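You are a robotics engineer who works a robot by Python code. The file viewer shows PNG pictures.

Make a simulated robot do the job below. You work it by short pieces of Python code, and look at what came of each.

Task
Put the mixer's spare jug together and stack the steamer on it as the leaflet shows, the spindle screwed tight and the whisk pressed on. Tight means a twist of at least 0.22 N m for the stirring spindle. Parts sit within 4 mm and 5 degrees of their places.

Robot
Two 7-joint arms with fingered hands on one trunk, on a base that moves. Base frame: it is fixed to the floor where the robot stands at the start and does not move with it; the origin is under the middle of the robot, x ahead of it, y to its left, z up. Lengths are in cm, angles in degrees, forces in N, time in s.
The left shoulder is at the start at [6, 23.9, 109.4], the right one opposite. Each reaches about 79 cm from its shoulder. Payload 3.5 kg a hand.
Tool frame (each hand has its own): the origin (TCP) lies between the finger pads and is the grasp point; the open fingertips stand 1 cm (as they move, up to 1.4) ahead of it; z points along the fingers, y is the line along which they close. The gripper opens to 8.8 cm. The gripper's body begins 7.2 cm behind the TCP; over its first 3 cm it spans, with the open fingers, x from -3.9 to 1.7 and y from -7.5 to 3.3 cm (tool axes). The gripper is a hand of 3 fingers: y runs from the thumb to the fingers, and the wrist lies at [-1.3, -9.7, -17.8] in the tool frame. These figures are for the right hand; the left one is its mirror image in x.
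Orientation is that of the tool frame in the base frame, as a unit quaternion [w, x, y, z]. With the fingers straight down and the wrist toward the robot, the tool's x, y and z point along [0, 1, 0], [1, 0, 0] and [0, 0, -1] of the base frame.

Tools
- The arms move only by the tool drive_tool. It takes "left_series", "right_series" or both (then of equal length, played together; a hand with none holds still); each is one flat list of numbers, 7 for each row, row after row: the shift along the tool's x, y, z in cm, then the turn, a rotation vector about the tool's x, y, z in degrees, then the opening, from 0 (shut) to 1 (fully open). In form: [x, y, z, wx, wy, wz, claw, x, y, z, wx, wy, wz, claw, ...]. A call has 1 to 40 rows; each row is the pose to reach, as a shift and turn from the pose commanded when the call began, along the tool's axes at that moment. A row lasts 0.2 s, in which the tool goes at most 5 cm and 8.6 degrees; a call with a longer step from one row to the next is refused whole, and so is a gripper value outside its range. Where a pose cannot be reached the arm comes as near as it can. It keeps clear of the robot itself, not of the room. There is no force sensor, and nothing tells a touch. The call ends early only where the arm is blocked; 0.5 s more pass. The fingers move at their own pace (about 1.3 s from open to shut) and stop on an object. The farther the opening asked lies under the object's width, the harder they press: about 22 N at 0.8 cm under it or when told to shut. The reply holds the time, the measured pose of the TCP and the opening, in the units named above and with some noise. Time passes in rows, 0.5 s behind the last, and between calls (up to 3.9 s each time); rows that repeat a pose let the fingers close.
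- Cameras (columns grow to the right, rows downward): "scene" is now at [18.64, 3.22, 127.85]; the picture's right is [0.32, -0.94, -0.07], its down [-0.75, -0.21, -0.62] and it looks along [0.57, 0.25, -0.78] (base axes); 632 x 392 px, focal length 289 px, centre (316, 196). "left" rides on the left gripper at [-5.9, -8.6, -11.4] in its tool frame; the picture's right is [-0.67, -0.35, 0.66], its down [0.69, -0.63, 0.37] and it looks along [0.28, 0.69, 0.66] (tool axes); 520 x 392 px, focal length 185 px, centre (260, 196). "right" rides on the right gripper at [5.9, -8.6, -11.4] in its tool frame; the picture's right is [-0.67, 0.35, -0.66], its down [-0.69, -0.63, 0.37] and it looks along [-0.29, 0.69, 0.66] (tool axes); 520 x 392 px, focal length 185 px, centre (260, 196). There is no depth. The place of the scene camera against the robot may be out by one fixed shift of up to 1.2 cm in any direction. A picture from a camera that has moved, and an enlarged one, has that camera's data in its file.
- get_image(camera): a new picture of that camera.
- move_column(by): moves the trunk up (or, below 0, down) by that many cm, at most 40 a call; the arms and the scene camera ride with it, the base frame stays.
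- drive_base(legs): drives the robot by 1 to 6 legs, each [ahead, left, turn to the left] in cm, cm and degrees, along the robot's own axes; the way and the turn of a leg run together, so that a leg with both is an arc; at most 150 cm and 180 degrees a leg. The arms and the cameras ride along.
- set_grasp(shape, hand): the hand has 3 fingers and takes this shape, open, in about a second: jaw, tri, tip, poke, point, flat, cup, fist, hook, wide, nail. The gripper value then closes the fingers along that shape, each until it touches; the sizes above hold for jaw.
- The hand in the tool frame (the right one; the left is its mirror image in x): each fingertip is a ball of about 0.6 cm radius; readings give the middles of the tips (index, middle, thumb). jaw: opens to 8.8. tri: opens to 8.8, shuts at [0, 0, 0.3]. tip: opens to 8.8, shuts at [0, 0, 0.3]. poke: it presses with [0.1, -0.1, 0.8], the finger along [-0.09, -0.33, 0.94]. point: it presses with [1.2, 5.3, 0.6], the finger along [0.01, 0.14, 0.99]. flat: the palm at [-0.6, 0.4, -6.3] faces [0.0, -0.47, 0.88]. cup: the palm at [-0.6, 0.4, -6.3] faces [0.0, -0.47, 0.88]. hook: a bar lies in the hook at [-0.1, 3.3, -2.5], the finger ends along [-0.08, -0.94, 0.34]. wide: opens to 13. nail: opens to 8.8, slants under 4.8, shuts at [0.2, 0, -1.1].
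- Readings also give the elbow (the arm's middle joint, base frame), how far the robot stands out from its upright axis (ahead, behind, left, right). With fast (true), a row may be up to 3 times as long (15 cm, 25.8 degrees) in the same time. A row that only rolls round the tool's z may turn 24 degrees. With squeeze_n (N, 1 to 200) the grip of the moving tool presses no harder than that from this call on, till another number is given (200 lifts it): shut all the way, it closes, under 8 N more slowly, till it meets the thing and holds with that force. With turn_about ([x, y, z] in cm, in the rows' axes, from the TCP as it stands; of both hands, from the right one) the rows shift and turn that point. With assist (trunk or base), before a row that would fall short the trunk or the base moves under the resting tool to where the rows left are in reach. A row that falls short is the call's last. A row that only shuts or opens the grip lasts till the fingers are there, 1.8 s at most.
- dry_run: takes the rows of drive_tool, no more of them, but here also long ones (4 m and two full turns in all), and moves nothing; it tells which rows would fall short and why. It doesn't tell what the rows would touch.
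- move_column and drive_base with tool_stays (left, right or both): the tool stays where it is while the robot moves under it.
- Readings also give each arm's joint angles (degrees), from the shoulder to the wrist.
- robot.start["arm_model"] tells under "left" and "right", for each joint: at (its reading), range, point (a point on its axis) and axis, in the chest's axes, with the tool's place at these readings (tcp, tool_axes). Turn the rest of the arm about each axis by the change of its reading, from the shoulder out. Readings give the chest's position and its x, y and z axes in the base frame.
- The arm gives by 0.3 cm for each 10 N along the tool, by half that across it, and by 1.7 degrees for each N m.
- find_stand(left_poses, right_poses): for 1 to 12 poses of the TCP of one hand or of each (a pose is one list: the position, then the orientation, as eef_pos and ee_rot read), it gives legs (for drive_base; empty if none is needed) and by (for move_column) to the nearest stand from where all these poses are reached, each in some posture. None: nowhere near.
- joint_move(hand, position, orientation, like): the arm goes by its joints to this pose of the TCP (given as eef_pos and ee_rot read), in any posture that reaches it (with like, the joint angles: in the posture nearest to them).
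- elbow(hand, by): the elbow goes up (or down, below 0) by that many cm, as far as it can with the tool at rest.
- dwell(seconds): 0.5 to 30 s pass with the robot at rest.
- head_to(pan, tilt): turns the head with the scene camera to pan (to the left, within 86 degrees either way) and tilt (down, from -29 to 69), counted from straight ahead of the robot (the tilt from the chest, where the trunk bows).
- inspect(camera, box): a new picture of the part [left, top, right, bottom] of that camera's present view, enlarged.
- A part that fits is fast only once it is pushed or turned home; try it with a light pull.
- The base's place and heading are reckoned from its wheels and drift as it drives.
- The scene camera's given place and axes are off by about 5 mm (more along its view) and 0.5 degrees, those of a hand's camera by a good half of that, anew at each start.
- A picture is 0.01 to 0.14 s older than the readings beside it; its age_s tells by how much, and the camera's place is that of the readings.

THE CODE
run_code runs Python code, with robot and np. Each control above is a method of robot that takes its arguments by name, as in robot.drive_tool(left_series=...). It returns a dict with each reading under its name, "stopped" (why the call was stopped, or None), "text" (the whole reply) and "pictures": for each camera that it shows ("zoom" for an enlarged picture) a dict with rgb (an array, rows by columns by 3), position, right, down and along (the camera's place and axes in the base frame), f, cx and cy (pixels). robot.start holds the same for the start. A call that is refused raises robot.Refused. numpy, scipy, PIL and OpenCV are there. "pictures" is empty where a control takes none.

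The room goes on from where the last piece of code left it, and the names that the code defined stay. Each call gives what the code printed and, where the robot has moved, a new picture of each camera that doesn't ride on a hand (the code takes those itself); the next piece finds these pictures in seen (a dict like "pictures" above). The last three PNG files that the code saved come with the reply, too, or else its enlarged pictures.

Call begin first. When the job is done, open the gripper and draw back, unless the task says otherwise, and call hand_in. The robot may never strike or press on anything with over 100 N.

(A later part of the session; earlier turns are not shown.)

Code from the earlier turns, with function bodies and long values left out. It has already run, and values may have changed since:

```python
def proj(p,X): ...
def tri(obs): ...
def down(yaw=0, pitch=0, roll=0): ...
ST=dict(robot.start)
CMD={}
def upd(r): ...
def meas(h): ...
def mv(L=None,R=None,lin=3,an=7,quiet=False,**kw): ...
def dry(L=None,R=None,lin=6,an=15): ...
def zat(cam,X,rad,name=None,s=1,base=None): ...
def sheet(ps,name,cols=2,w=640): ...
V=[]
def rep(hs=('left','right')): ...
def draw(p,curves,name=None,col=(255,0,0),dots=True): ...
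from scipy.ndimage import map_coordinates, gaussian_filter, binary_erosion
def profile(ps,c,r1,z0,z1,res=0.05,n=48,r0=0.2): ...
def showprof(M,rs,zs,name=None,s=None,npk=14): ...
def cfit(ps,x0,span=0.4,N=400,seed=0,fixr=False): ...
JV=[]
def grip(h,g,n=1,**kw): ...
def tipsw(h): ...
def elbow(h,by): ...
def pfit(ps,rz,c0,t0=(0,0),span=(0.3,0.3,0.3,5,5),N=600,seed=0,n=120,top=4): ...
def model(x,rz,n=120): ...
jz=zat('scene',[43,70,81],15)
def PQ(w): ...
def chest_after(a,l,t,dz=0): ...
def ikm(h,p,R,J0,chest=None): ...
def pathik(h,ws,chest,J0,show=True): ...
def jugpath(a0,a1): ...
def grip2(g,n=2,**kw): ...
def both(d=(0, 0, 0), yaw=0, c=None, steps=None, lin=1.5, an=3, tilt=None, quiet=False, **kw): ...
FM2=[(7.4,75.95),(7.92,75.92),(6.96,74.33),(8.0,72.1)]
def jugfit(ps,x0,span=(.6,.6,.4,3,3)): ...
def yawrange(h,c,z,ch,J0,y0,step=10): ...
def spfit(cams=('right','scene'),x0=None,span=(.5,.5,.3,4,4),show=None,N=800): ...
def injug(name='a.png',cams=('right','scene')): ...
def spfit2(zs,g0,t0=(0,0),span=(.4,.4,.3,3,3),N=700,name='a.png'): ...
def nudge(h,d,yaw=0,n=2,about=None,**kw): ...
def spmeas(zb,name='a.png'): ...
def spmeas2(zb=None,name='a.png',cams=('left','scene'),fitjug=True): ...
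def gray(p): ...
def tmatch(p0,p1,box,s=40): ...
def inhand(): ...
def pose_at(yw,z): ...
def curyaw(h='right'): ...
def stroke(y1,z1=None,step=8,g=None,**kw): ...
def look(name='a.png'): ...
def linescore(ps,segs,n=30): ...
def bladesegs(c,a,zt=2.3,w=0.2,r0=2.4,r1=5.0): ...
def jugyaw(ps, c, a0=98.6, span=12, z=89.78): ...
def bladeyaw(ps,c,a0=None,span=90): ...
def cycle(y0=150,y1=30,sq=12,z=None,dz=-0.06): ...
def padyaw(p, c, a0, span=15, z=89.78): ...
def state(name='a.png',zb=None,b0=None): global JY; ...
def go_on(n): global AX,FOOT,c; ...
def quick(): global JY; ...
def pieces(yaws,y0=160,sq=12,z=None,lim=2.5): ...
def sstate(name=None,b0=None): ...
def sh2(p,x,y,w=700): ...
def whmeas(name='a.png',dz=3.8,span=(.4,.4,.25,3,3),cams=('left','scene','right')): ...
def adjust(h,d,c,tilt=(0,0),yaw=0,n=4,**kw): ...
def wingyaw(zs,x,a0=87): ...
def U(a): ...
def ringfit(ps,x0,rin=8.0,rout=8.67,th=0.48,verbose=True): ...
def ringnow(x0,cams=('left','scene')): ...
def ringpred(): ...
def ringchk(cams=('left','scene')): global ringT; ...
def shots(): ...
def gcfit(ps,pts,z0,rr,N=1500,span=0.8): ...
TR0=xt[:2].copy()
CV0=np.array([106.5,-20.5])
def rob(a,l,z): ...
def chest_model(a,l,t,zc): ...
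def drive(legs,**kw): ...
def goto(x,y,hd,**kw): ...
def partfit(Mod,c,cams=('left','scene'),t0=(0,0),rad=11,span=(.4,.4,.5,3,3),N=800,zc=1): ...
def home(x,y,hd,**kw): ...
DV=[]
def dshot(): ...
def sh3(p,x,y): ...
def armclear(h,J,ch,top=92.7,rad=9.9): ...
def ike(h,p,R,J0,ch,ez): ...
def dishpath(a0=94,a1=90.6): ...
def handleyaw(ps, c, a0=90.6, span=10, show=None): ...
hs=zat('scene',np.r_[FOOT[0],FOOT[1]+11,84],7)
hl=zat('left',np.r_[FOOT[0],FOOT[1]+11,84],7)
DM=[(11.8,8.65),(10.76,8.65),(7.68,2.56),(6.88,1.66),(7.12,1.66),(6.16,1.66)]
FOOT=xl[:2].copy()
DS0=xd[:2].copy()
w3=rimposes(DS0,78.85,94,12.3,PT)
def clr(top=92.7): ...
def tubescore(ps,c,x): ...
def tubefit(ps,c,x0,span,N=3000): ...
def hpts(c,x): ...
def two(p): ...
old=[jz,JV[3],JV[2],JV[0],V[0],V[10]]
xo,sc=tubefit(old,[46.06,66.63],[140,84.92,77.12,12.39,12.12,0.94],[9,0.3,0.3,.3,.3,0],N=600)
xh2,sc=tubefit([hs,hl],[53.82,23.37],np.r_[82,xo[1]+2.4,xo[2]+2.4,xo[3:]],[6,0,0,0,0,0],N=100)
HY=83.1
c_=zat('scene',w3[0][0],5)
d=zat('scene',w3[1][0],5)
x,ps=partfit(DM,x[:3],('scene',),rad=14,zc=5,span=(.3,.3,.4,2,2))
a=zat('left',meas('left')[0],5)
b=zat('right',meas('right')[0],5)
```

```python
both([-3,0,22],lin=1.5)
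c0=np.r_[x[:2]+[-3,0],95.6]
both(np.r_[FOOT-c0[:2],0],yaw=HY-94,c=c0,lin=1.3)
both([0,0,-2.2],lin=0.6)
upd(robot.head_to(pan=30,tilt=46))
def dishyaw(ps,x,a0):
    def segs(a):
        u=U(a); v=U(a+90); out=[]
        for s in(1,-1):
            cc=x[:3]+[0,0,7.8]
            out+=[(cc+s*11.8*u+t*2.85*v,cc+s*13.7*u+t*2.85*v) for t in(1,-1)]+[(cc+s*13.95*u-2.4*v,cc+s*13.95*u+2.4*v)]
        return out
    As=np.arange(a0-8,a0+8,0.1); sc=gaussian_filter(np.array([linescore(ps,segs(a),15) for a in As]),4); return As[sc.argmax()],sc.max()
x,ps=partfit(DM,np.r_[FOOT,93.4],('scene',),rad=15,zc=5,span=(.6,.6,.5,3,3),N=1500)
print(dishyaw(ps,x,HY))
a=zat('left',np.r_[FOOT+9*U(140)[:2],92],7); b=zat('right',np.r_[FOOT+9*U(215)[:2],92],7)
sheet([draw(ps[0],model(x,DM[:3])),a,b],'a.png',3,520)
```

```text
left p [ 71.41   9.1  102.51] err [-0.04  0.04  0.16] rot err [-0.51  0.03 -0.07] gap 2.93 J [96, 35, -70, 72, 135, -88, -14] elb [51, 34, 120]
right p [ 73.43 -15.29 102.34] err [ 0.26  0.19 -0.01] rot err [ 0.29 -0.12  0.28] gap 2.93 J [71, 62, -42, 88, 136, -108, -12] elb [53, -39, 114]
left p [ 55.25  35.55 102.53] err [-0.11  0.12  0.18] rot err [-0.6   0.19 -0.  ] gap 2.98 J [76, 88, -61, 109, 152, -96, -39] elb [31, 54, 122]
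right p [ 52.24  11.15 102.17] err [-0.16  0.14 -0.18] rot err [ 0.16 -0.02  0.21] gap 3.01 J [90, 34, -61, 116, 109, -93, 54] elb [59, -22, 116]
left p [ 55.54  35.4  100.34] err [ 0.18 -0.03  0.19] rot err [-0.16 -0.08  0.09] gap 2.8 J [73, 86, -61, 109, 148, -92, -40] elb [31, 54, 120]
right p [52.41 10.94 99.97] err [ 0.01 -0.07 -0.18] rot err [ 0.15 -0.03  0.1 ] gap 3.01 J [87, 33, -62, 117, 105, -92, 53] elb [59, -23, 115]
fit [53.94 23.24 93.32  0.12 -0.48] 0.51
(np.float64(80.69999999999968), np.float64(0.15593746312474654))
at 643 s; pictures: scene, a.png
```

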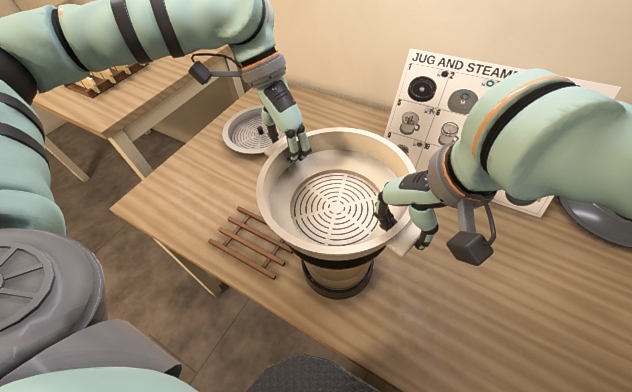

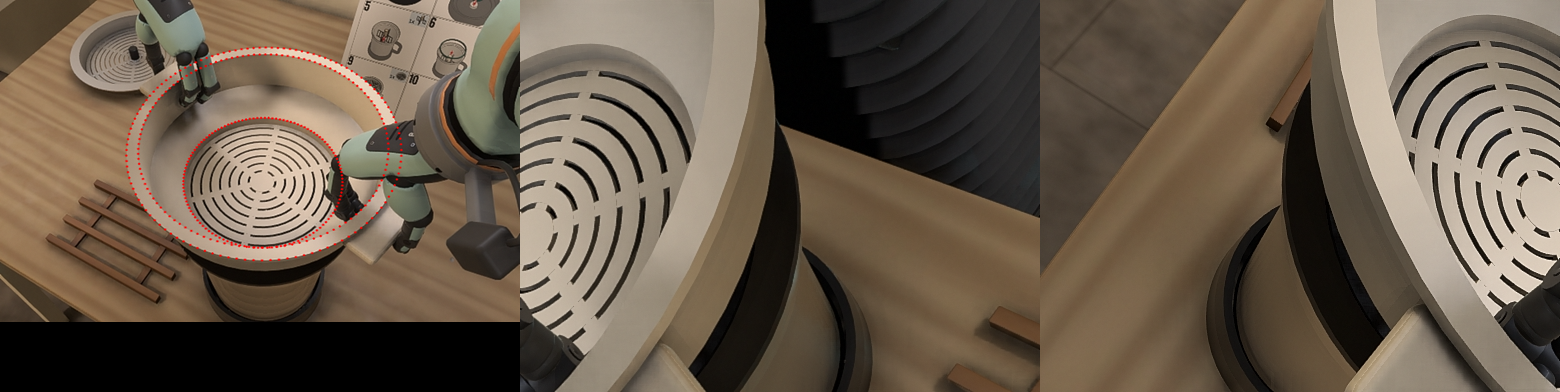

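```python
def spokeyaw(ps,c,z,a0,span=12):
    A=np.arange(a0-span,a0+span,0.1); tot=np.zeros(len(A)); rr=np.array([3.1,4.05,5.0,5.98,6.98])
    for p in ps:
        g=gray(p)
        for k in range(6):
            P=np.stack([c[0]+np.outer(rr,np.cos(np.radians(A+60*k))),c[1]+np.outer(rr,np.sin(np.radians(A+60*k))),np.full((len(rr),len(A)),z)],-1)
            uv=proj(p,P); tot+=map_coordinates(g,[uv[...,1],uv[...,0]],order=1).mean(0)
    tot=gaussian_filter(tot,12); w=np.maximum(tot-(tot.max()+tot.min())/2,0); return (A*w).sum()/w.sum()
print('on table: spokes',spokeyaw(DV,[75.38,-3.17],73.66,94),'handles',dishyaw(DV,np.array([75.38,-3.17,72.]),94))
print('now spokes',spokeyaw(ps,x[:2],x[2]+1.66,83))
q=zat('scene',np.r_[FOOT,84],15)
print('lid',pfit([q],[(9.8,2.28),(9.8,2.0)],np.r_[FOOT,90.36],span=(.4,.4,0,0,0),N=300,n=240),'foot',pfit([q],FM2[:2]+FM2[3:],np.r_[FOOT,0],span=(.4,.4,0,0,0),N=300,n=240))
for cn in('left','right'):
    q=zat(cn,np.r_[FOOT,90],18)
    print(cn,'lid',pfit([q],[(9.8,2.28),(9.8,2.0),(8.24,2.08)],np.r_[FOOT,90.36],span=(.4,.4,0,0,0),N=300,n=240),'dish',pfit([q],DM,x[:3],x[3:],span=(.4,.4,0,0,0),N=300))
```

```text
on table: spokes 94.54927040649518 handles (np.float64(94.49999999999952), np.float64(0.302251325132544))
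now spokes 82.47416100639018
lid (array([53.93, 23.32, 90.36,  0.  ,  0.  ]), np.float64(0.27922385256499127)) foot (array([54.02, 23.45,  0.  ,  0.  ,  0.  ]), np.float64(0.24657347104932592))
left lid (array([53.74, 23.2 , 90.36,  0.  ,  0.  ]), np.float64(0.1696872825725148)) dish (array([53.76, 23.16, 93.32,  0.12, -0.48]), np.float64(0.24462399651138594))
right lid (array([53.73, 23.39, 90.36,  0.  ,  0.  ]), np.float64(0.17778556108087137)) dish (array([53.73, 23.29, 93.32,  0.12, -0.48]), np.float64(0.31096122053840963))
at 643 s; pictures: 1467_zoom.png, 1469_zoom.png, 1471_zoom.png
```

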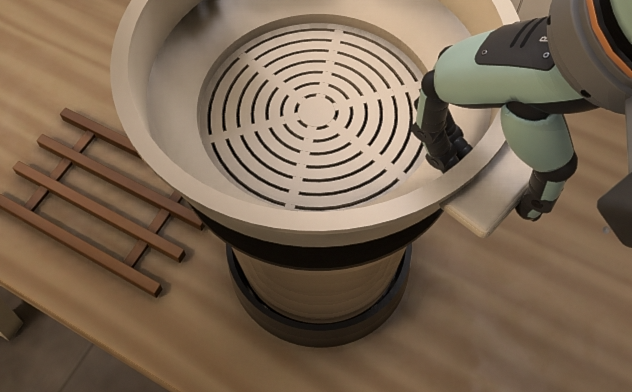

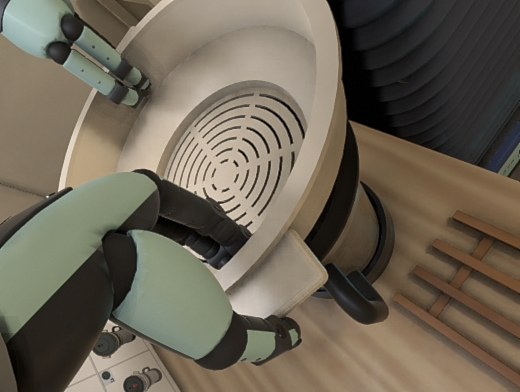

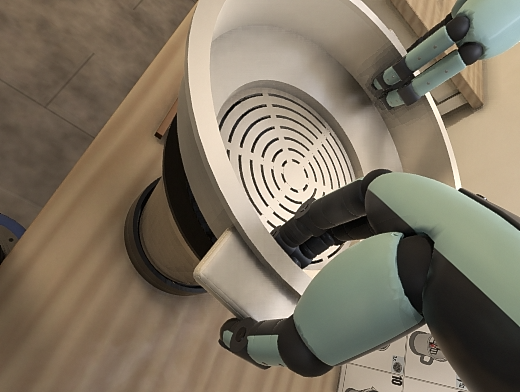

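```python
both([0,0.07,-1.3],yaw=0.6,tilt=(-0.1,0.4),c=x[:3],steps=5)
x,ps=partfit(DM,x[:3]+[0,0,-1.3],('scene',),rad=15,zc=5,span=(.3,.3,.7,2,2),N=1000)
if x[2]<92.3 and np.hypot(*x[3:])<1.5:
    both([0,0,90.62-x[2]],steps=6)
    x,ps=partfit(DM,np.r_[x[:2],90.8],('scene',),rad=15,zc=5,span=(.3,.3,.7,2,2),N=1000)
print(spokeyaw(ps,x[:2],x[2]+1.66,83))
for h in('left','right'): print(ST[h+'_fingertips'])
```

```text
left p [55.45 35.4  98.95] err [ 0.17 -0.13  0.13] rot err [-0.37  0.07 -0.11] gap 2.8 J [71, 86, -61, 109, 146, -91, -41] elb [31, 53, 120]
right p [52.66 11.06 98.81] err [ 0.08 -0.01 -0.07] rot err [ 0.16 -0.02  0.03] gap 2.99 J [85, 33, -63, 116, 104, -91, 51] elb [58, -23, 114]
fit [53.98 23.24 92.1  -0.19 -0.01] 0.52
left p [55.36 35.41 97.48] err [ 0.08 -0.12  0.14] rot err [-0.49 -0.04 -0.12] gap 2.8 J [72, 86, -64, 110, 145, -88, -43] elb [31, 54, 120]
right p [52.56 11.13 97.46] err [-0.02  0.06  0.06] rot err [ 0.28 -0.03  0.03] gap 2.98 J [84, 32, -63, 116, 102, -92, 51] elb [59, -23, 112]
fit [53.93 23.25 90.76 -0.07 -0.1 ] 0.52
83.48707684610646
[[-0.5, 1.95, 0.28], [0.78, 2.15, 0.39], [-0.13, -2.13, 0.31]]
[[0.4, 1.95, 0.29], [-0.78, 2.24, 0.31], [-0.1, -2.14, 0.22]]
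at 646 s; pictures: scene, 1475_zoom.png, 1479_zoom.png
```

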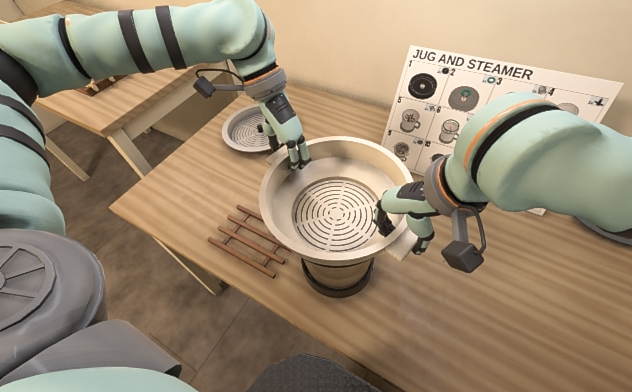

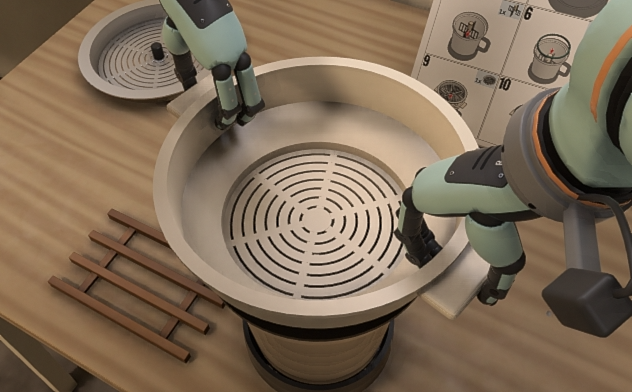

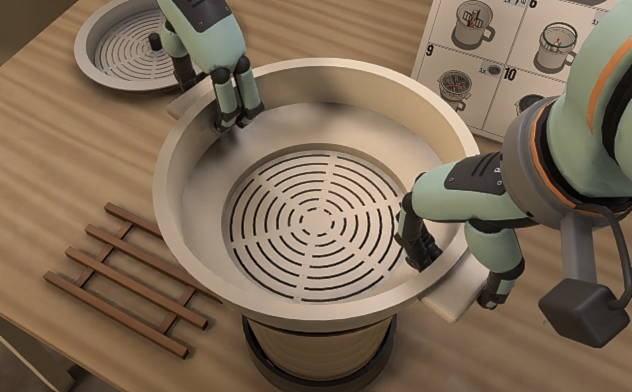

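```python
both([0,0,-0.2],steps=2)
grip2(0.6,3)
both([0,0,4],lin=1); both([0,0,7],lin=2)
x,ps=partfit(DM,np.r_[x[:2],90.76],('scene',),rad=15,zc=5,span=(.3,.3,.5,1.5,1.5),N=800); XD=x.copy()
print(spokeyaw(ps,x[:2],x[2]+1.66,83),dishyaw(ps,x,83))
mv(L=([52,42,112],down(-70,8)),R=([58,-5,110],down(60,5)))
upd(robot.head_to(pan=-15,tilt=35))
CVV=[]
def cshot(): upd(robot.dwell(seconds=0.5)); CVV.append(zat('right',np.r_[CV0,75],14))
ws=[([72,-24,102],down(0,-10)),([84,-28,96],down(-10,-20))]
dry(R=ws)
for w in ws: mv(R=w); cshot()
CVV.append(zat('scene',np.r_[CV0,75],13))
sheet(CVV,'a.png',3,520)
```

```text
left p [55.23 35.3  97.42] err [-0.05 -0.23  0.28] rot err [-0.5  -0.15 -0.13] gap 2.96 J [72, 86, -64, 110, 145, -88, -43] elb [31, 54, 120]
right p [52.6  11.13 97.41] err [0.02 0.06 0.21] rot err [ 0.28 -0.03  0.03] gap 2.98 J [84, 32, -63, 116, 102, -91, 51] elb [59, -23, 113]
left p [ 55.34  35.7  101.2 ] err [0.06 0.17 0.06] rot err [-0.14  0.05  0.  ] gap 5.28 J [76, 88, -63, 109, 151, -94, -40] elb [31, 54, 121]
right p [ 52.56  10.9  101.17] err [-0.02 -0.17 -0.03] rot err [ 0.05 -0.02  0.04] gap 5.21 J [89, 34, -61, 116, 109, -93, 53] elb [59, -23, 116]
left p [ 55.1   35.69 108.07] err [-0.18  0.16 -0.07] rot err [-0.14  0.05  0.  ] gap 5.28 J [84, 88, -62, 106, 160, -104, -33] elb [31, 53, 124]
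right p [ 52.36  10.83 108.08] err [-0.22 -0.24 -0.12] rot err [ 0.05 -0.02  0.04] gap 5.21 J [97, 36, -57, 113, 120, -96, 53] elb [59, -22, 121]
fit [53.93 23.25 90.76 -0.06 -0.11] 0.55
83.45763255610824 (np.float64(83.19999999999953), np.float64(0.336575104963775))
left p [ 51.84  41.87 112.18] err [-0.16 -0.13  0.18] rot err [-0.32  0.03  0.22] gap 5.28 J [83, 106, -60, 106, 164, -98, -25] elb [23, 54, 126]
right p [ 57.79  -5.1  110.12] err [-0.21 -0.1   0.12] rot err [-0.41 -0.27  0.33] gap 5.21 J [85, 71, -46, 131, 121, -90, 57] elb [52, -40, 121]
8 rows: ['every row is in reach']
right p [ 72.26 -24.1  102.21] err [ 0.26 -0.1   0.21] rot err [-0.09 -0.14  0.07] gap 5.21 J [57, 93, -46, 128, 74, -77, 92] elb [42, -48, 119]
right p [ 84.12 -27.92  95.71] err [ 0.12  0.08 -0.29] rot err [-0.03  0.14  0.44] gap 5.22 J [53, 75, -49, 103, 48, -70, 93] elb [47, -45, 112]
at 660 s; pictures: scene, a.png
```

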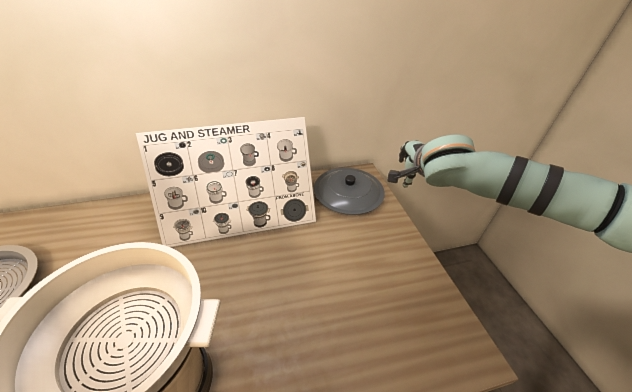

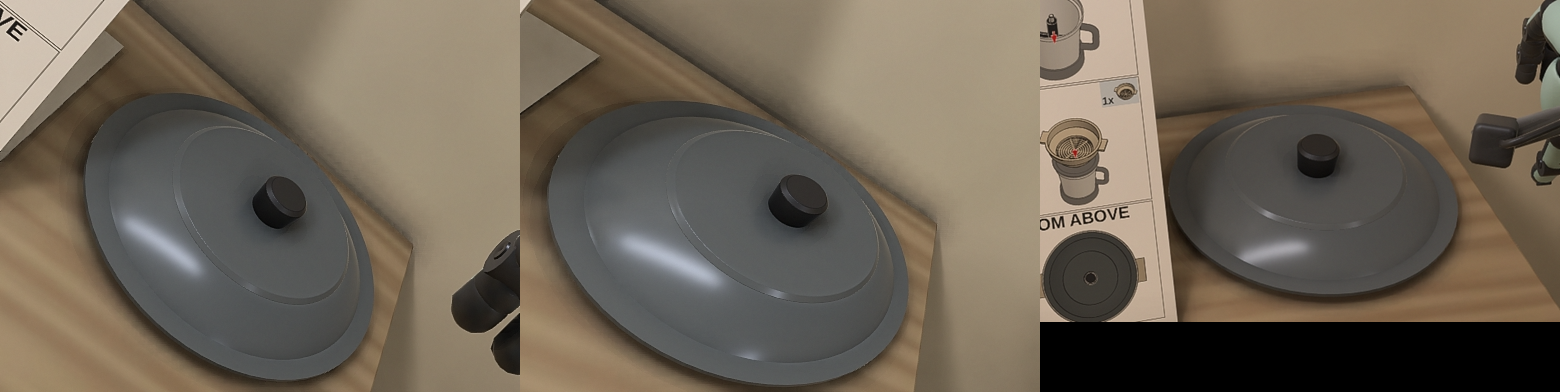

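```python
def sh4(p,x,y): return sh2(p,x%520,y,520)
Xc=tri([sh4(CVV[0],286,197),sh4(CVV[1],804,195),sh4(CVV[2],1319,146)]); print(Xc)
xc_,sc=cfit(CVV,[Xc[0][0],Xc[0][1],1.6,Xc[0][2]-0.1],0.25); print(xc_,sc); CV0=xc_[:2].copy()
M,rs_,zs_=profile(CVV+[V[3]],CV0,13,71.3,80,0.04); A=showprof(M,rs_,zs_,'a.png',s=3,npk=14)
mv(R=([66,-18,108],down(30,0)))
for st_ in((0,30,0,116),(0,36,0,116)):
    ch=chest_model(*st_); print(st_)
    pathik('left',[(np.r_[TR0,74],down(0)),(np.r_[TR0,100],down(0)),(np.r_[FOOT,105],down(-60)),(np.r_[FOOT,99],down(-60))],ch,[70,50,-50,70,80,-70,60])
```

```text
(array([105.04, -21.62,  77.62]), [0.06, 0.08, 0.04])
[105.23 -21.57   1.68  77.5 ] 0.34782332654903264
peaks (r,z,val): [(1.68, 77.48, 0.35), (1.48, 75.56, 0.34), (11.76, 72.92, 0.33), (1.36, 77.8, 0.25), (12.12, 72.56, 0.23), (11.64, 71.88, 0.18), (12.24, 73.44, 0.18), (10.32, 72.92, 0.17), (11.28, 72.16, 0.16), (0.28, 74.52, 0.15), (6.92, 75.56, 0.15), (0.52, 74.72, 0.14), (12.32, 73.88, 0.14), (7.28, 75.28, 0.14)]
right p [ 65.91 -17.86 107.78] err [-0.09  0.14 -0.22] rot err [-0.31 -0.08  0.16] gap 5.22 J [69, 94, -43, 128, 108, -76, 58] elb [42, -48, 122]
(0, 30, 0, 116)
   left [ 60.  33. -50.  32.  79. -39.   6.] e 0.00 m 30 elb [ 41.  68. 102.]
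   left [ 74.  57. -49.  66.  90. -74.  36.] e 0.00 m 64 elb [ 39.  76. 114.]
   left [ 93.  27. -61. 107.  96. -82.  56.] e 0.00 m 37 elb [ 48.  60. 117.]
   left [ 87.  25. -66. 108.  87. -78.  55.] e 0.00 m 36 elb [ 47.  61. 113.]
(0, 36, 0, 116)
   left [ 61.  32. -57.  39.  70. -40.  23.] e 0.00 m 37 elb [ 40.  73. 102.]
   left [ 77.  52. -52.  69.  87. -76.  46.] e 0.00 m 67 elb [ 40.  80. 114.]
   left [ 97.  16. -62.  96.  94. -81.  56.] e 0.00 m 39 elb [ 47.  60. 118.]
   left [ 91.  15. -67.  97.  86. -76.  55.] e 0.00 m 38 elb [ 47.  61. 114.]
at 662 s; pictures: scene, a.png
```

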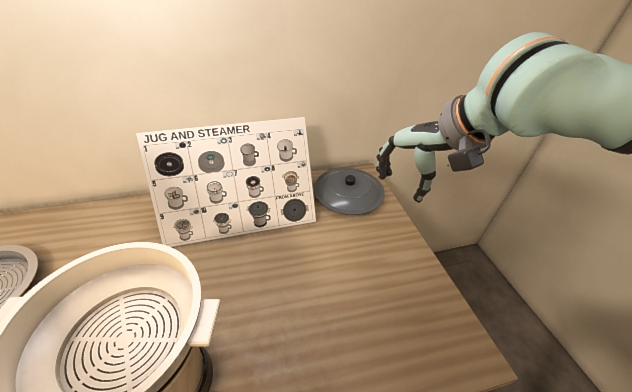

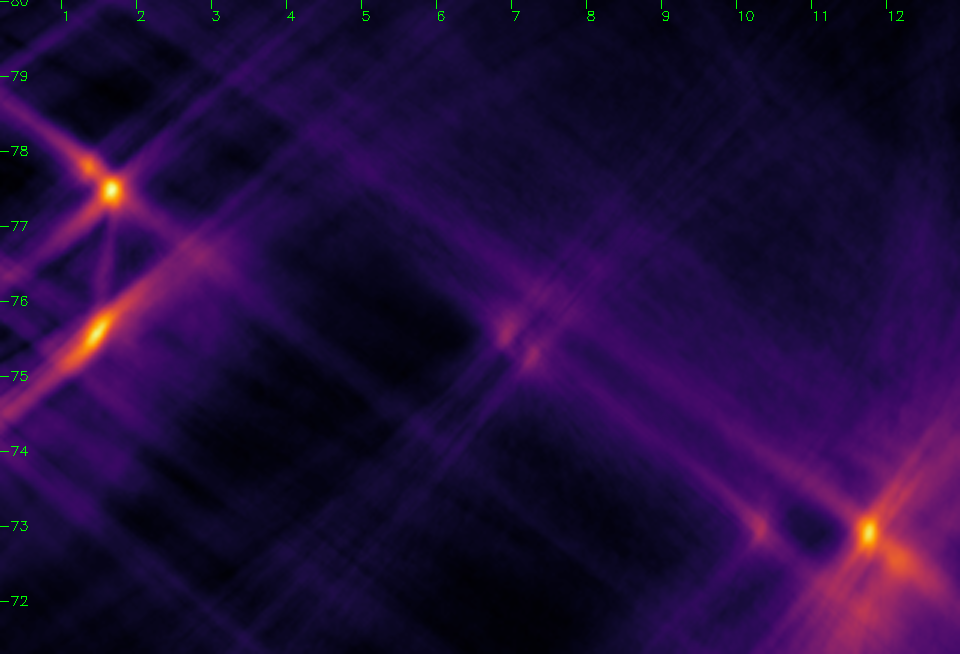

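```python
mv(L=([56,42,113],down(-30,0),0.5),R=([62,-32,110],down(50,0)))
drive([[-0.5,36,0]])
upd(robot.head_to(pan=5,tilt=44))
TM=[(0.85,2.3),(0.88,0.14),(10.36,2.7),(12.2,2.62),(5.04,0.1),(5.24,0.1),(6.92,0.1),(7.16,0.1)]
xd,ps=partfit(DM,np.r_[FOOT,90.76],('scene',),rad=15,zc=5,span=(1,1,0,0,0),N=1500); print(xd[:2]-FOOT)
xt,ps=partfit(TM,np.r_[TR0,72],('scene',),rad=13,span=(.8,.8,0,0,0),N=1500); print(xt[:2]-TR0)
FOOT=xd[:2].copy(); TR0=xt[:2].copy()
upd(robot.set_grasp(shape='tri',hand='left')); CMD['left']=CMD['left'][:2]+(1.0,)
ws=[(np.r_[TR0-[8,0],100],down(-15),0.45),(np.r_[TR0,82],down(-15)),(np.r_[TR0,73.65],down(-15))]
dry(L=ws)
mv(L=ws[:2])
upd(robot.dwell(seconds=0.5))
xt,ps=partfit(TM,np.r_[TR0,72],('left',),rad=11,span=(.4,.4,0.2,0,0)); print(xt[:2]-meas('left')[0][:2])
```

```text
left p [ 55.87  42.06 113.08] err [-0.13  0.06  0.08] rot err [-0.35 -0.07  0.26] gap 4.4 J [80, 111, -58, 112, 142, -71, 4] elb [20, 54, 127]
right p [ 62.16 -32.1  109.9 ] err [ 0.16 -0.1  -0.1 ] rot err [ 0.02 -0.62  0.01] gap 5.22 J [61, 124, -53, 117, 154, -60, -21] elb [29, -49, 130]
[] [12.9, 36.4, 8.0]
fit [53.79 23.24 90.76  0.    0.  ] 0.55
[ 0.05 -0.05]
fit [77.03 70.76 72.    0.    0.  ] 0.52
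[ 0.13 -0.14]
10 rows: ['every row is in reach']
left p [76.78 71.09 81.98] err [-0.25  0.33 -0.02] rot err [-0.16  0.02 -0.37] gap 3.94 J [69, 42, -65, 49, 96, -45, 4] elb [40, 77, 107]
fit [76.95 70.72 72.12  0.    0.  ] 0.48
[ 0.13 -0.35]
at 673 s; pictures: scene, 1515_zoom.png, 1517_zoom.png, 1524_zoom.png
```

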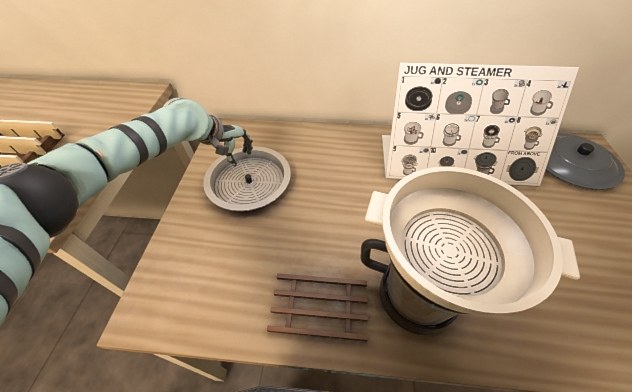

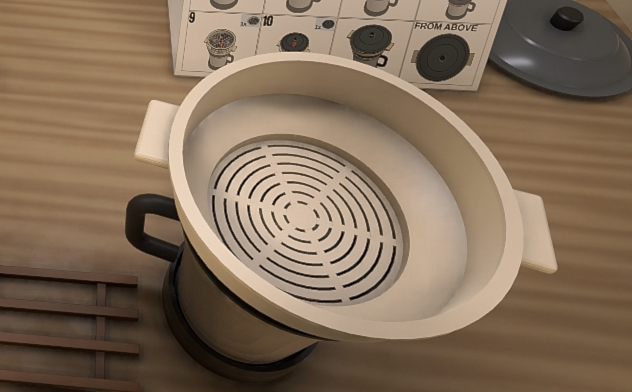

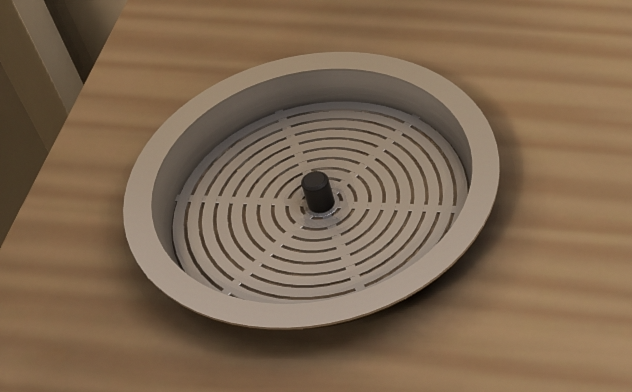

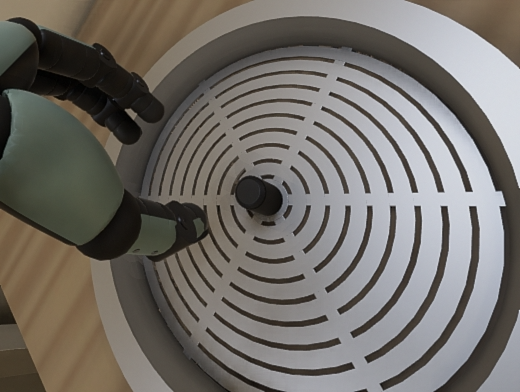

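```python
def spokeyaw2(ps,c,z,a0,span=30,rr=(3.25,4.2,5.15,6.1,7.05,8.0)):
    A=np.arange(a0-span,a0+span,0.1); tot=np.zeros(len(A)); rr=np.array(rr)
    for p in ps:
        g=gray(p)
        for k in range(6):
            P=np.stack([c[0]+np.outer(rr,np.cos(np.radians(A+60*k))),c[1]+np.outer(rr,np.sin(np.radians(A+60*k))),np.full((len(rr),len(A)),z)],-1)
            uv=proj(p,P); v=map_coordinates(g,[uv[...,1],uv[...,0]],order=1,mode='nearest').mean(0); tot+=v-gaussian_filter(v,80)
    tot=gaussian_filter(tot,12); return A[tot.argmax()]
TS=spokeyaw2(ps,xt,72.15,83); print('tray spokes',TS)
nudge('left',np.r_[(xt[:2]-meas('left')[0][:2])*0.8,-6],n=4)
nudge('left',[0,0,-2.3],n=4)
upd(robot.dwell(seconds=0.5))
xt,ps=partfit(TM,np.r_[TR0,72.05],('left',),rad=8,span=(.4,.4,0.1,0,0)); p,R=meas('left'); d=xt[:2]-p[:2]; print('in tool',R.T@np.r_[d,0],tipsw('left'))
if np.linalg.norm(d)>0.1: nudge('left',np.r_[d,0],n=2)
grip('left',0.26,1); grip('left',0,4,squeeze_n=5); grip('left',0,2,squeeze_n=8); print(ST['left_finger_gap'],ST['left_fingertips'])
b0=zat('left',np.r_[TR0,73.5],4)
nudge('left',[0,0,1.5],n=5)
x,ps=partfit(TM,np.r_[TR0,73.5],('left','scene'),rad=13,span=(.3,.3,.4,3,3),N=1200)
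upd(robot.dwell(seconds=5))
x,ps=partfit(TM,x[:3],('left','scene'),t0=x[3:],rad=13,span=(.2,.2,.2,2,2),N=800); print(ST['left_fingertips'])
sheet([b0,zat('left',np.r_[TR0,75],4),draw(ps[1],model(x,TM[:4]))],'a.png',3,520)
```

```text
tray spokes 98.80000000000065
left p [77.07 70.61 75.89] err [-0.06  0.13 -0.11] rot err [-0.07  0.09 -0.37] gap 3.94 J [66, 34, -64, 34, 100, -40, -9] elb [41, 74, 104]
left p [77.1  70.68 73.69] err [-0.03  0.2  -0.01] rot err [-0.07  0.09 -0.37] gap 3.94 J [66, 27, -59, 22, 104, -40, -22] elb [42, 70, 103]
fit [76.95 70.56 72.17  0.    0.  ] 0.34
in tool [-0.16 -0.12  0.  ] [[79.41 69.18 73.31]
 [79.77 70.67 73.36]
 [74.5  71.38 73.53]]
left p [77.02 70.7  73.67] err [ 0.05  0.33 -0.03] rot err [-0.07  0.09 -0.37] gap 3.94 J [66, 28, -60, 25, 102, -39, -18] elb [41, 71, 103]
0.98 [[-0.78, 0.9, 0.26], [0.79, 0.81, 0.35], [0.12, -1.54, 0.27]]
left p [76.85 70.54 75.17] err [-0.12  0.17 -0.03] rot err [-0.07  0.09 -0.37] gap 0.96 J [66, 33, -63, 34, 99, -39, -9] elb [41, 73, 104]
fit [76.74 70.7  73.58 -1.11  1.74] 0.35
fit [76.69 70.63 73.62 -1.59  1.68] 0.39
[[-0.72, 0.95, 0.32], [0.79, 0.81, 0.35], [0.12, -1.54, 0.27]]
at 687 s; pictures: scene, a.png
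```

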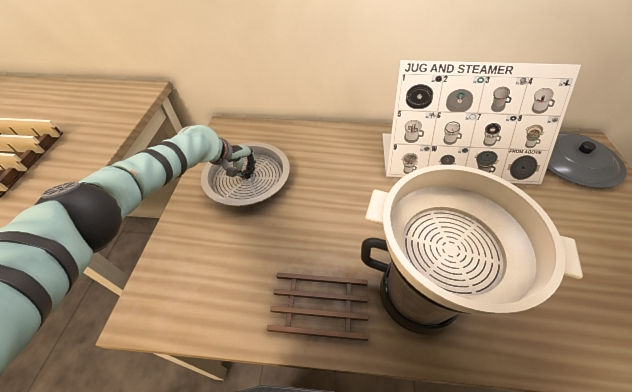

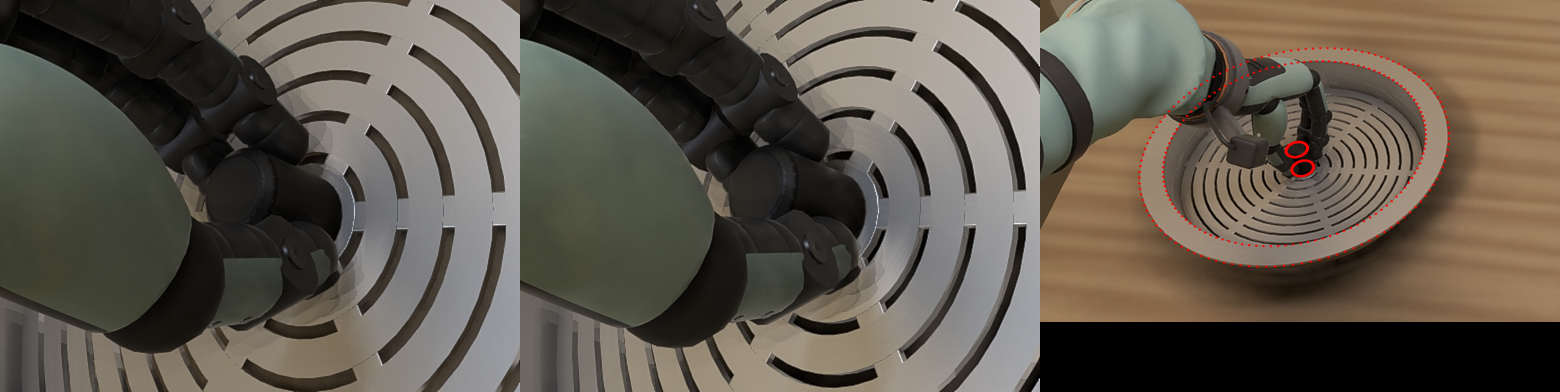

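```python
YT=-30.4
ws=[(CMD['left'][0]+[-2,-1,5],None),([68,58,103.5],down(-20)),(np.r_[FOOT,103.5],down(YT)),(np.r_[FOOT,98.5],down(YT))]
dry(L=ws,lin=3)
mv(L=ws[:3],lin=1.8,an=3)
upd(robot.head_to(pan=-22,tilt=44))
x,ps=partfit(TM,np.r_[FOOT,101.9],('left','scene','right'),rad=14,span=(.5,.5,.4,4,4),N=1500)
print(ST['left_fingertips'],spokeyaw2(ps[:2],x,x[2]+0.15,83))
for cn in('scene','right'):
    q=zat(cn,np.r_[FOOT,98],15)
    print(cn,'dish',pfit([q],DM[:2],np.r_[FOOT,90.76],span=(.4,.4,0,0,0),N=300,n=240),'tray',pfit([q],TM,x[:3],x[3:],span=(.3,.3,0,0,0),N=300))
sheet([draw(q,model(x,TM[:4],80)) for q in ps],'a.png',3,520)
```

```text
26 rows: ['every row is in reach']
left p [ 53.73  23.55 103.32] err [-0.06  0.31 -0.18] rot err [ 0.06 -0.1  -0.11] gap 1.02 J [112, 17, -77, 99, 90, -83, 98] elb [46, 58, 124]
fit [ 53.56  23.75 101.66  -1.52   4.24] 0.33
[[-0.83, 0.83, 0.31], [0.79, 0.81, 0.35], [0.05, -1.44, 0.16]] 82.00000000000041
scene dish (array([53.66, 23.39, 90.76,  0.  ,  0.  ]), np.float64(0.16567916290071713)) tray (array([ 53.58,  23.76, 101.66,  -1.52,   4.24]), np.float64(0.3808268260443615))
right dish (array([53.85, 23.19, 90.76,  0.  ,  0.  ]), np.float64(0.22954395033731656)) tray (array([ 53.72,  23.8 , 101.66,  -1.52,   4.24]), np.float64(0.4589173070046634))
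at 697 s; pictures: scene, a.png
```

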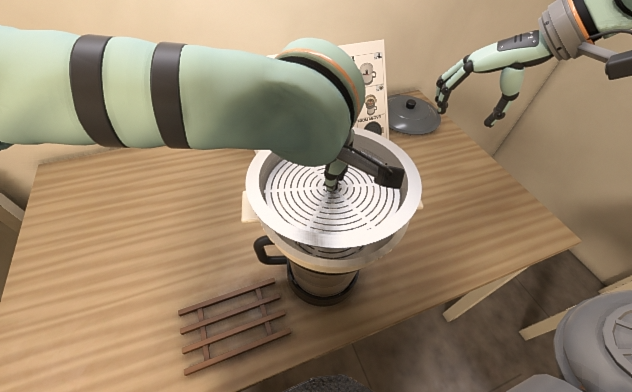

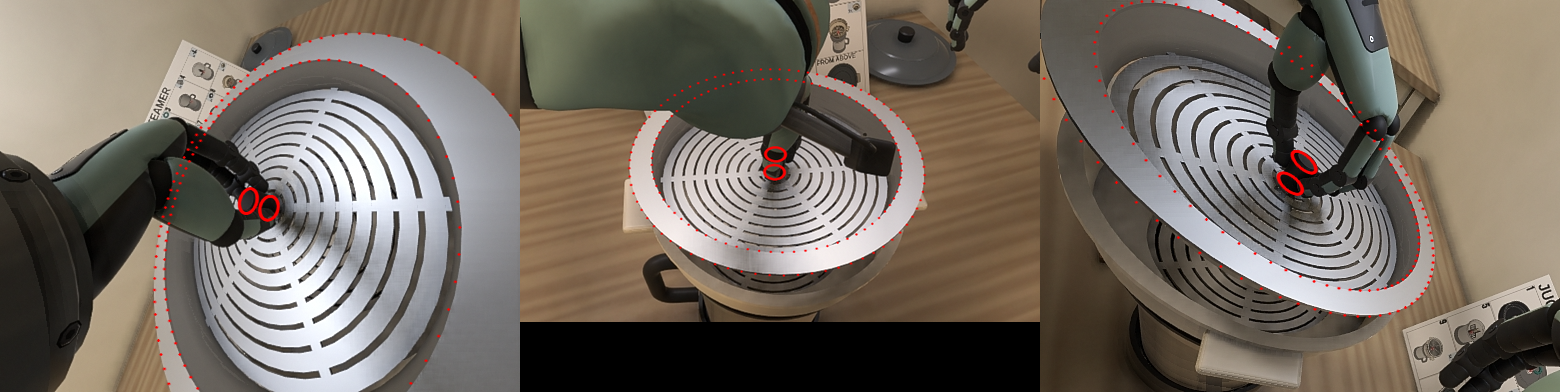

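```python
adjust('left',[0.11,-0.5,-1.7],x[:3],-x[3:],yaw=1.4,n=6)
def traychk(z):
    x,ps=partfit(TM,np.r_[FOOT,z],('left','scene','right'),rad=14,span=(.4,.4,.4,2.5,2.5),N=1200); ds=[]
    for cn in('scene','right'):
        q=zat(cn,np.r_[FOOT,98],15); t=pfit([q],TM,x[:3],x[3:],span=(.3,.3,0,0,0),N=300)[0]
        ds.append(DREF[cn]-t[:2])
    print('need',ds,ST['left_fingertips']); return x,ps,np.mean(ds,0)
DREF={'scene':np.array([53.72,23.32]),'right':np.array([53.85,23.19])}
x,ps,d=traychk(99.96)
adjust('left',np.r_[d,-1.5],x[:3],-x[3:],n=5)
x,ps,d=traychk(98.5)
sheet(ps,'a.png',3,520)
```

```text
left p [ 53.62  22.87 101.85] err [-0.16  0.17  0.05] rot err [-0.1   0.17 -0.18] gap 1.02 J [113, 14, -80, 100, 86, -85, 104] elb [46, 57, 124]
fit [ 53.65  23.06 100.09  -0.64   0.12] 0.33
need [array([0.21, 0.25]), array([0.19, 0.11])] [[-0.8, 0.91, 0.3], [0.79, 0.81, 0.35], [0.05, -1.44, 0.16]]
left p [ 53.79  23.05 100.22] err [-0.18  0.19 -0.07] rot err [-0.06  0.28 -0.5 ] gap 1.02 J [111, 13, -82, 99, 84, -85, 104] elb [46, 57, 123]
fit [53.82 23.26 98.46 -0.25 -0.33] 0.31
need [array([-0.06,  0.05]), array([-0.05, -0.11])] [[-0.8, 0.91, 0.3], [0.79, 0.81, 0.35], [0.05, -1.44, 0.16]]
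at 700 s; pictures: scene, a.png
```

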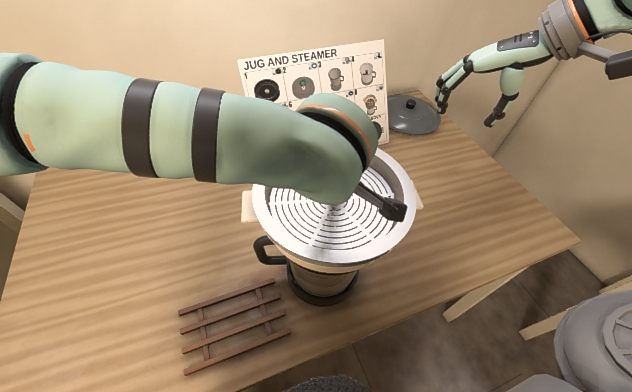

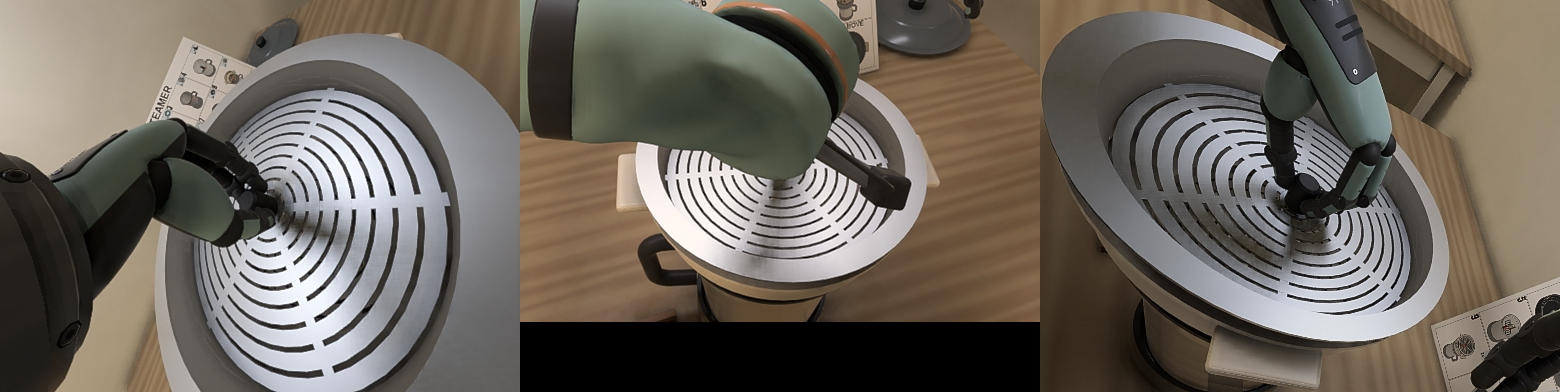

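```python
rep()
print(x)
```

```text
left p [ 53.79  23.05 100.22] err [-0.18  0.19 -0.07] rot err [-0.06  0.28 -0.5 ] gap 1.02 J [111, 13, -82, 99, 84, -85, 104] elb [46, 57, 123]
right p [ 56.46   3.31 109.81] err [-0.04  0.05  0.17] rot err [0. 0. 0.] gap 5.22 J [61, 125, -52, 117, 154, -60, -20] elb [23, -13, 130]
[53.82 23.26 98.46 -0.25 -0.33]
at 700 s; pictures: none, as the robot has not moved
```

```python
adjust('left',[-0.03,0,-0.9],x[:3],n=4)
x,ps,dd=traychk(97.55)
sheet([draw(p,model(x,TM)) for p in ps],'a.png')
```

```text
left p [53.86 23.06 99.41] err [-0.08  0.2   0.02] rot err [-0.06  0.28 -0.5 ] gap 1.02 J [110, 13, -82, 99, 82, -84, 104] elb [46, 57, 122]
fit [53.9  23.22 97.71 -0.22 -0.09] 0.34
need [array([-0.04,  0.03]), array([-0.08, -0.03])] [[-0.8, 0.91, 0.3], [0.79, 0.81, 0.35], [0.05, -1.44, 0.16]]
at 702 s; pictures: scene, a.png
```

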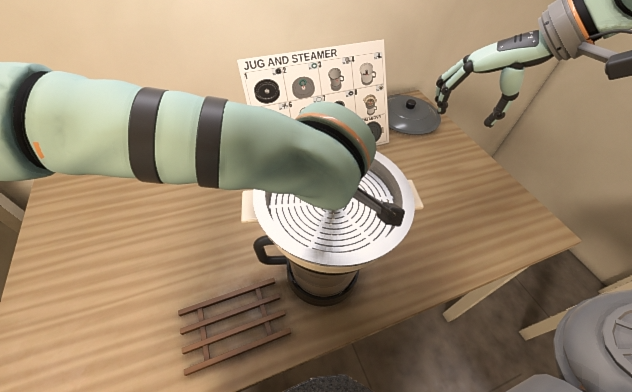

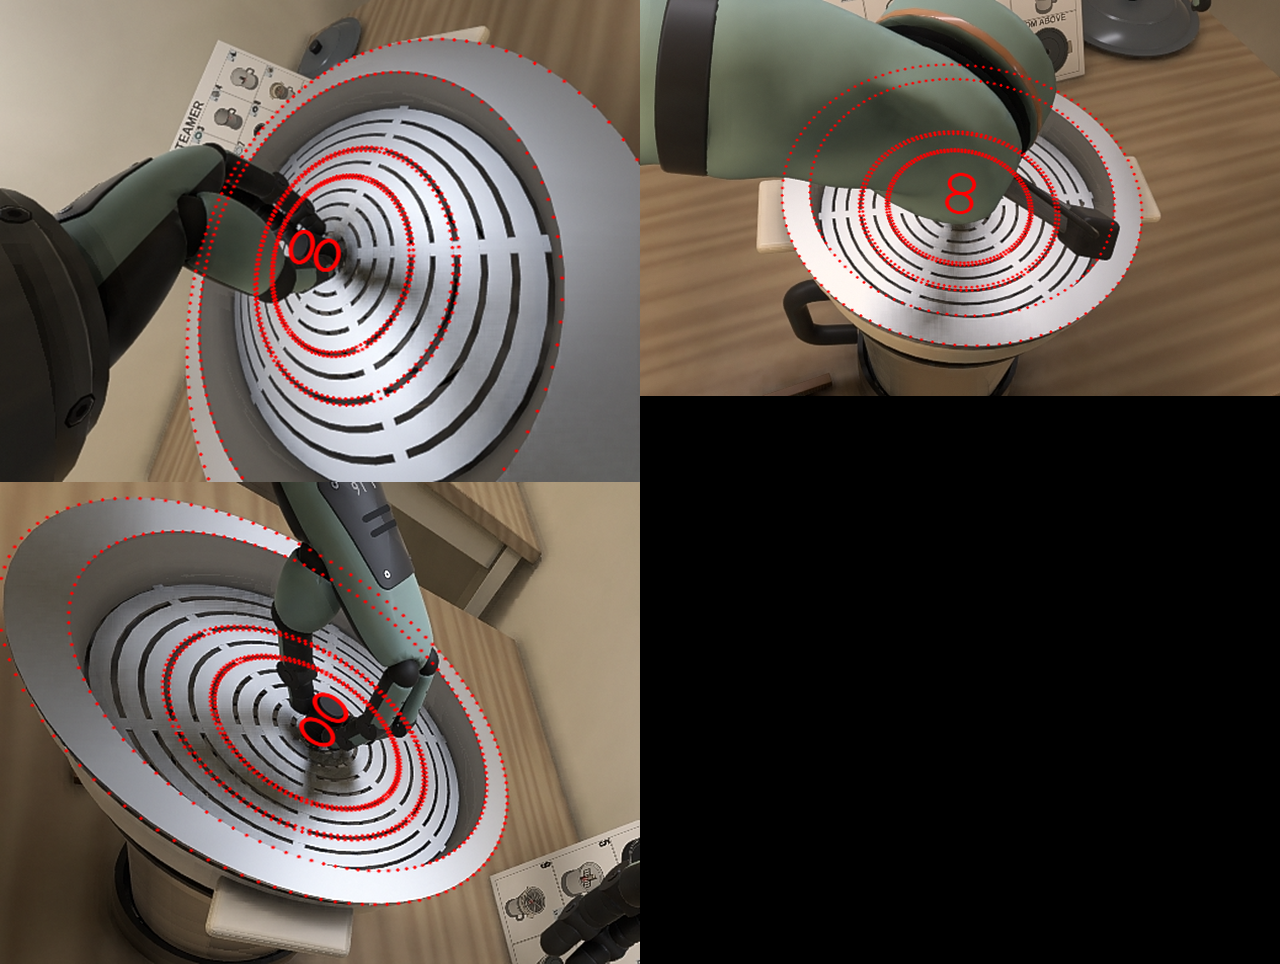

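```python
adjust('left',[-0.06,0,-0.85],x[:3],n=4)
x,ps,dd=traychk(96.95)
sheet([draw(p,model(x,TM)) for p in ps],'a.png')
```

```text
left p [53.64 23.11 98.62] err [-0.24  0.25  0.08] rot err [-0.06  0.28 -0.5 ] gap 1.03 J [110, 13, -83, 99, 81, -84, 105] elb [46, 57, 122]
fit [53.79 23.33 96.83 -0.07 -0.49] 0.33
need [array([-0.  ,  0.02]), array([ 0.  , -0.17])] [[-0.8, 0.91, 0.3], [0.79, 0.81, 0.35], [0.05, -1.44, 0.16]]
at 703 s; pictures: scene, a.png
```

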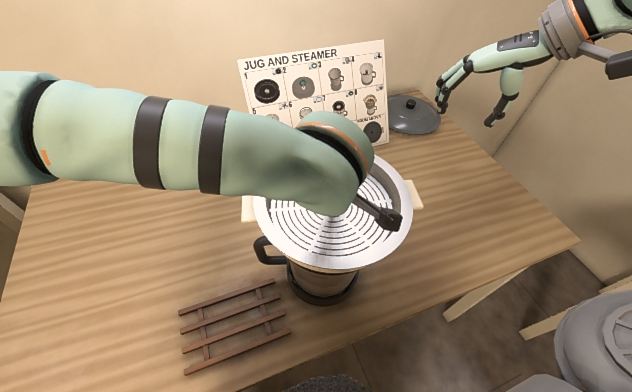

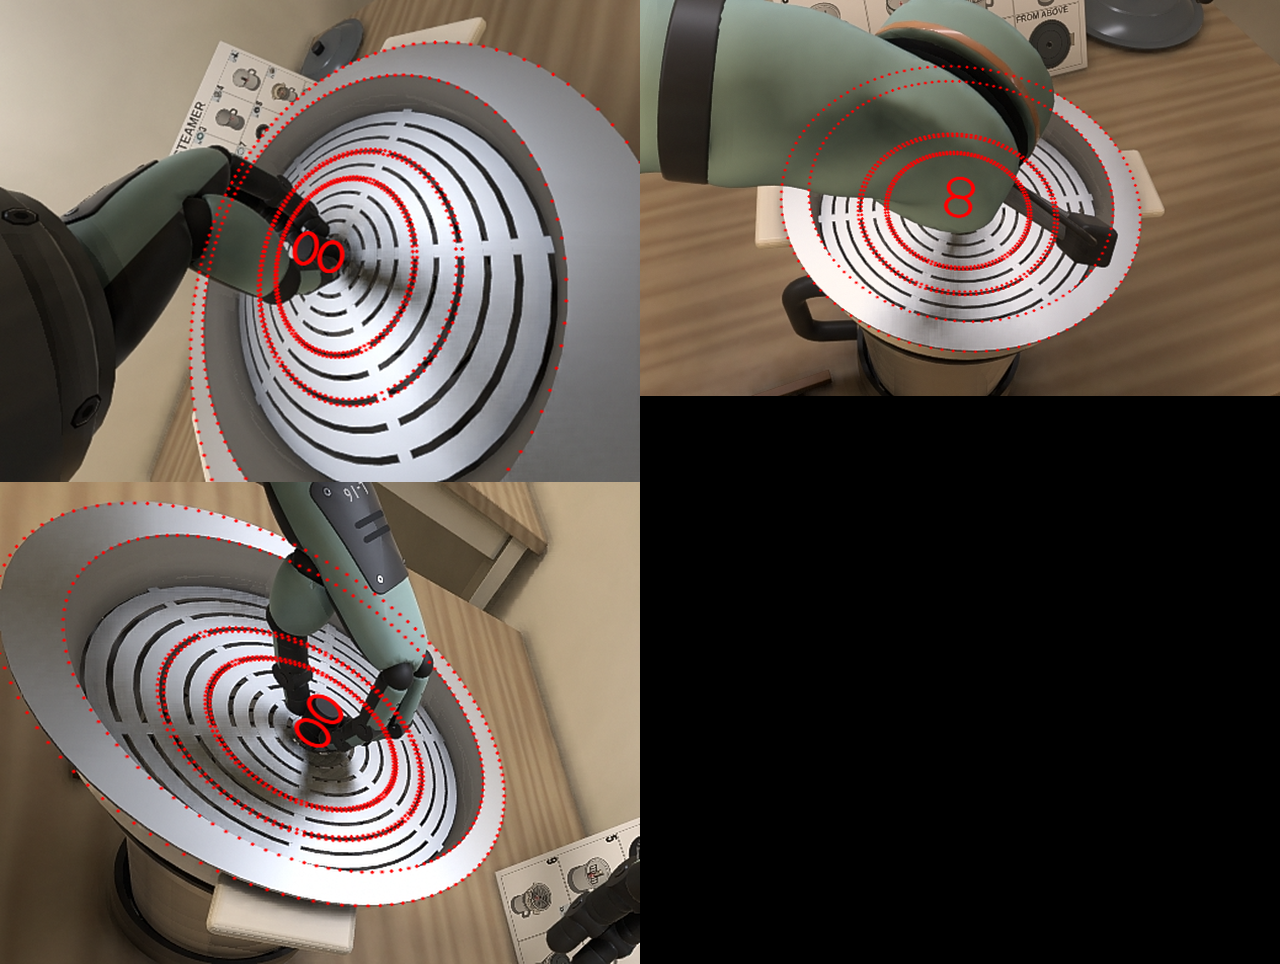

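```python
adjust('left',[0,0,-0.2],x[:3],n=2)
x,ps,dd=traychk(96.8)
a=zat('right',np.r_[FOOT+[0,-12],99],4); b=zat('scene',np.r_[FOOT+[-11,3],99],4)
sheet([draw(p,model(x,TM)) for p in ps[1:]]+[a,b],'a.png')
```

```text
left p [53.78 23.14 98.5 ] err [-0.1   0.28  0.16] rot err [-0.27  0.16 -0.26] gap 1.04 J [110, 13, -83, 99, 81, -84, 105] elb [46, 57, 122]
fit [53.82 23.27 96.91 -0.36 -0.09] 0.32
need [array([ 0.05, -0.03]), array([ 0.01, -0.12])] [[-0.75, 0.88, 0.33], [0.79, 0.81, 0.35], [0.05, -1.44, 0.16]]
at 703 s; pictures: scene, a.png
```

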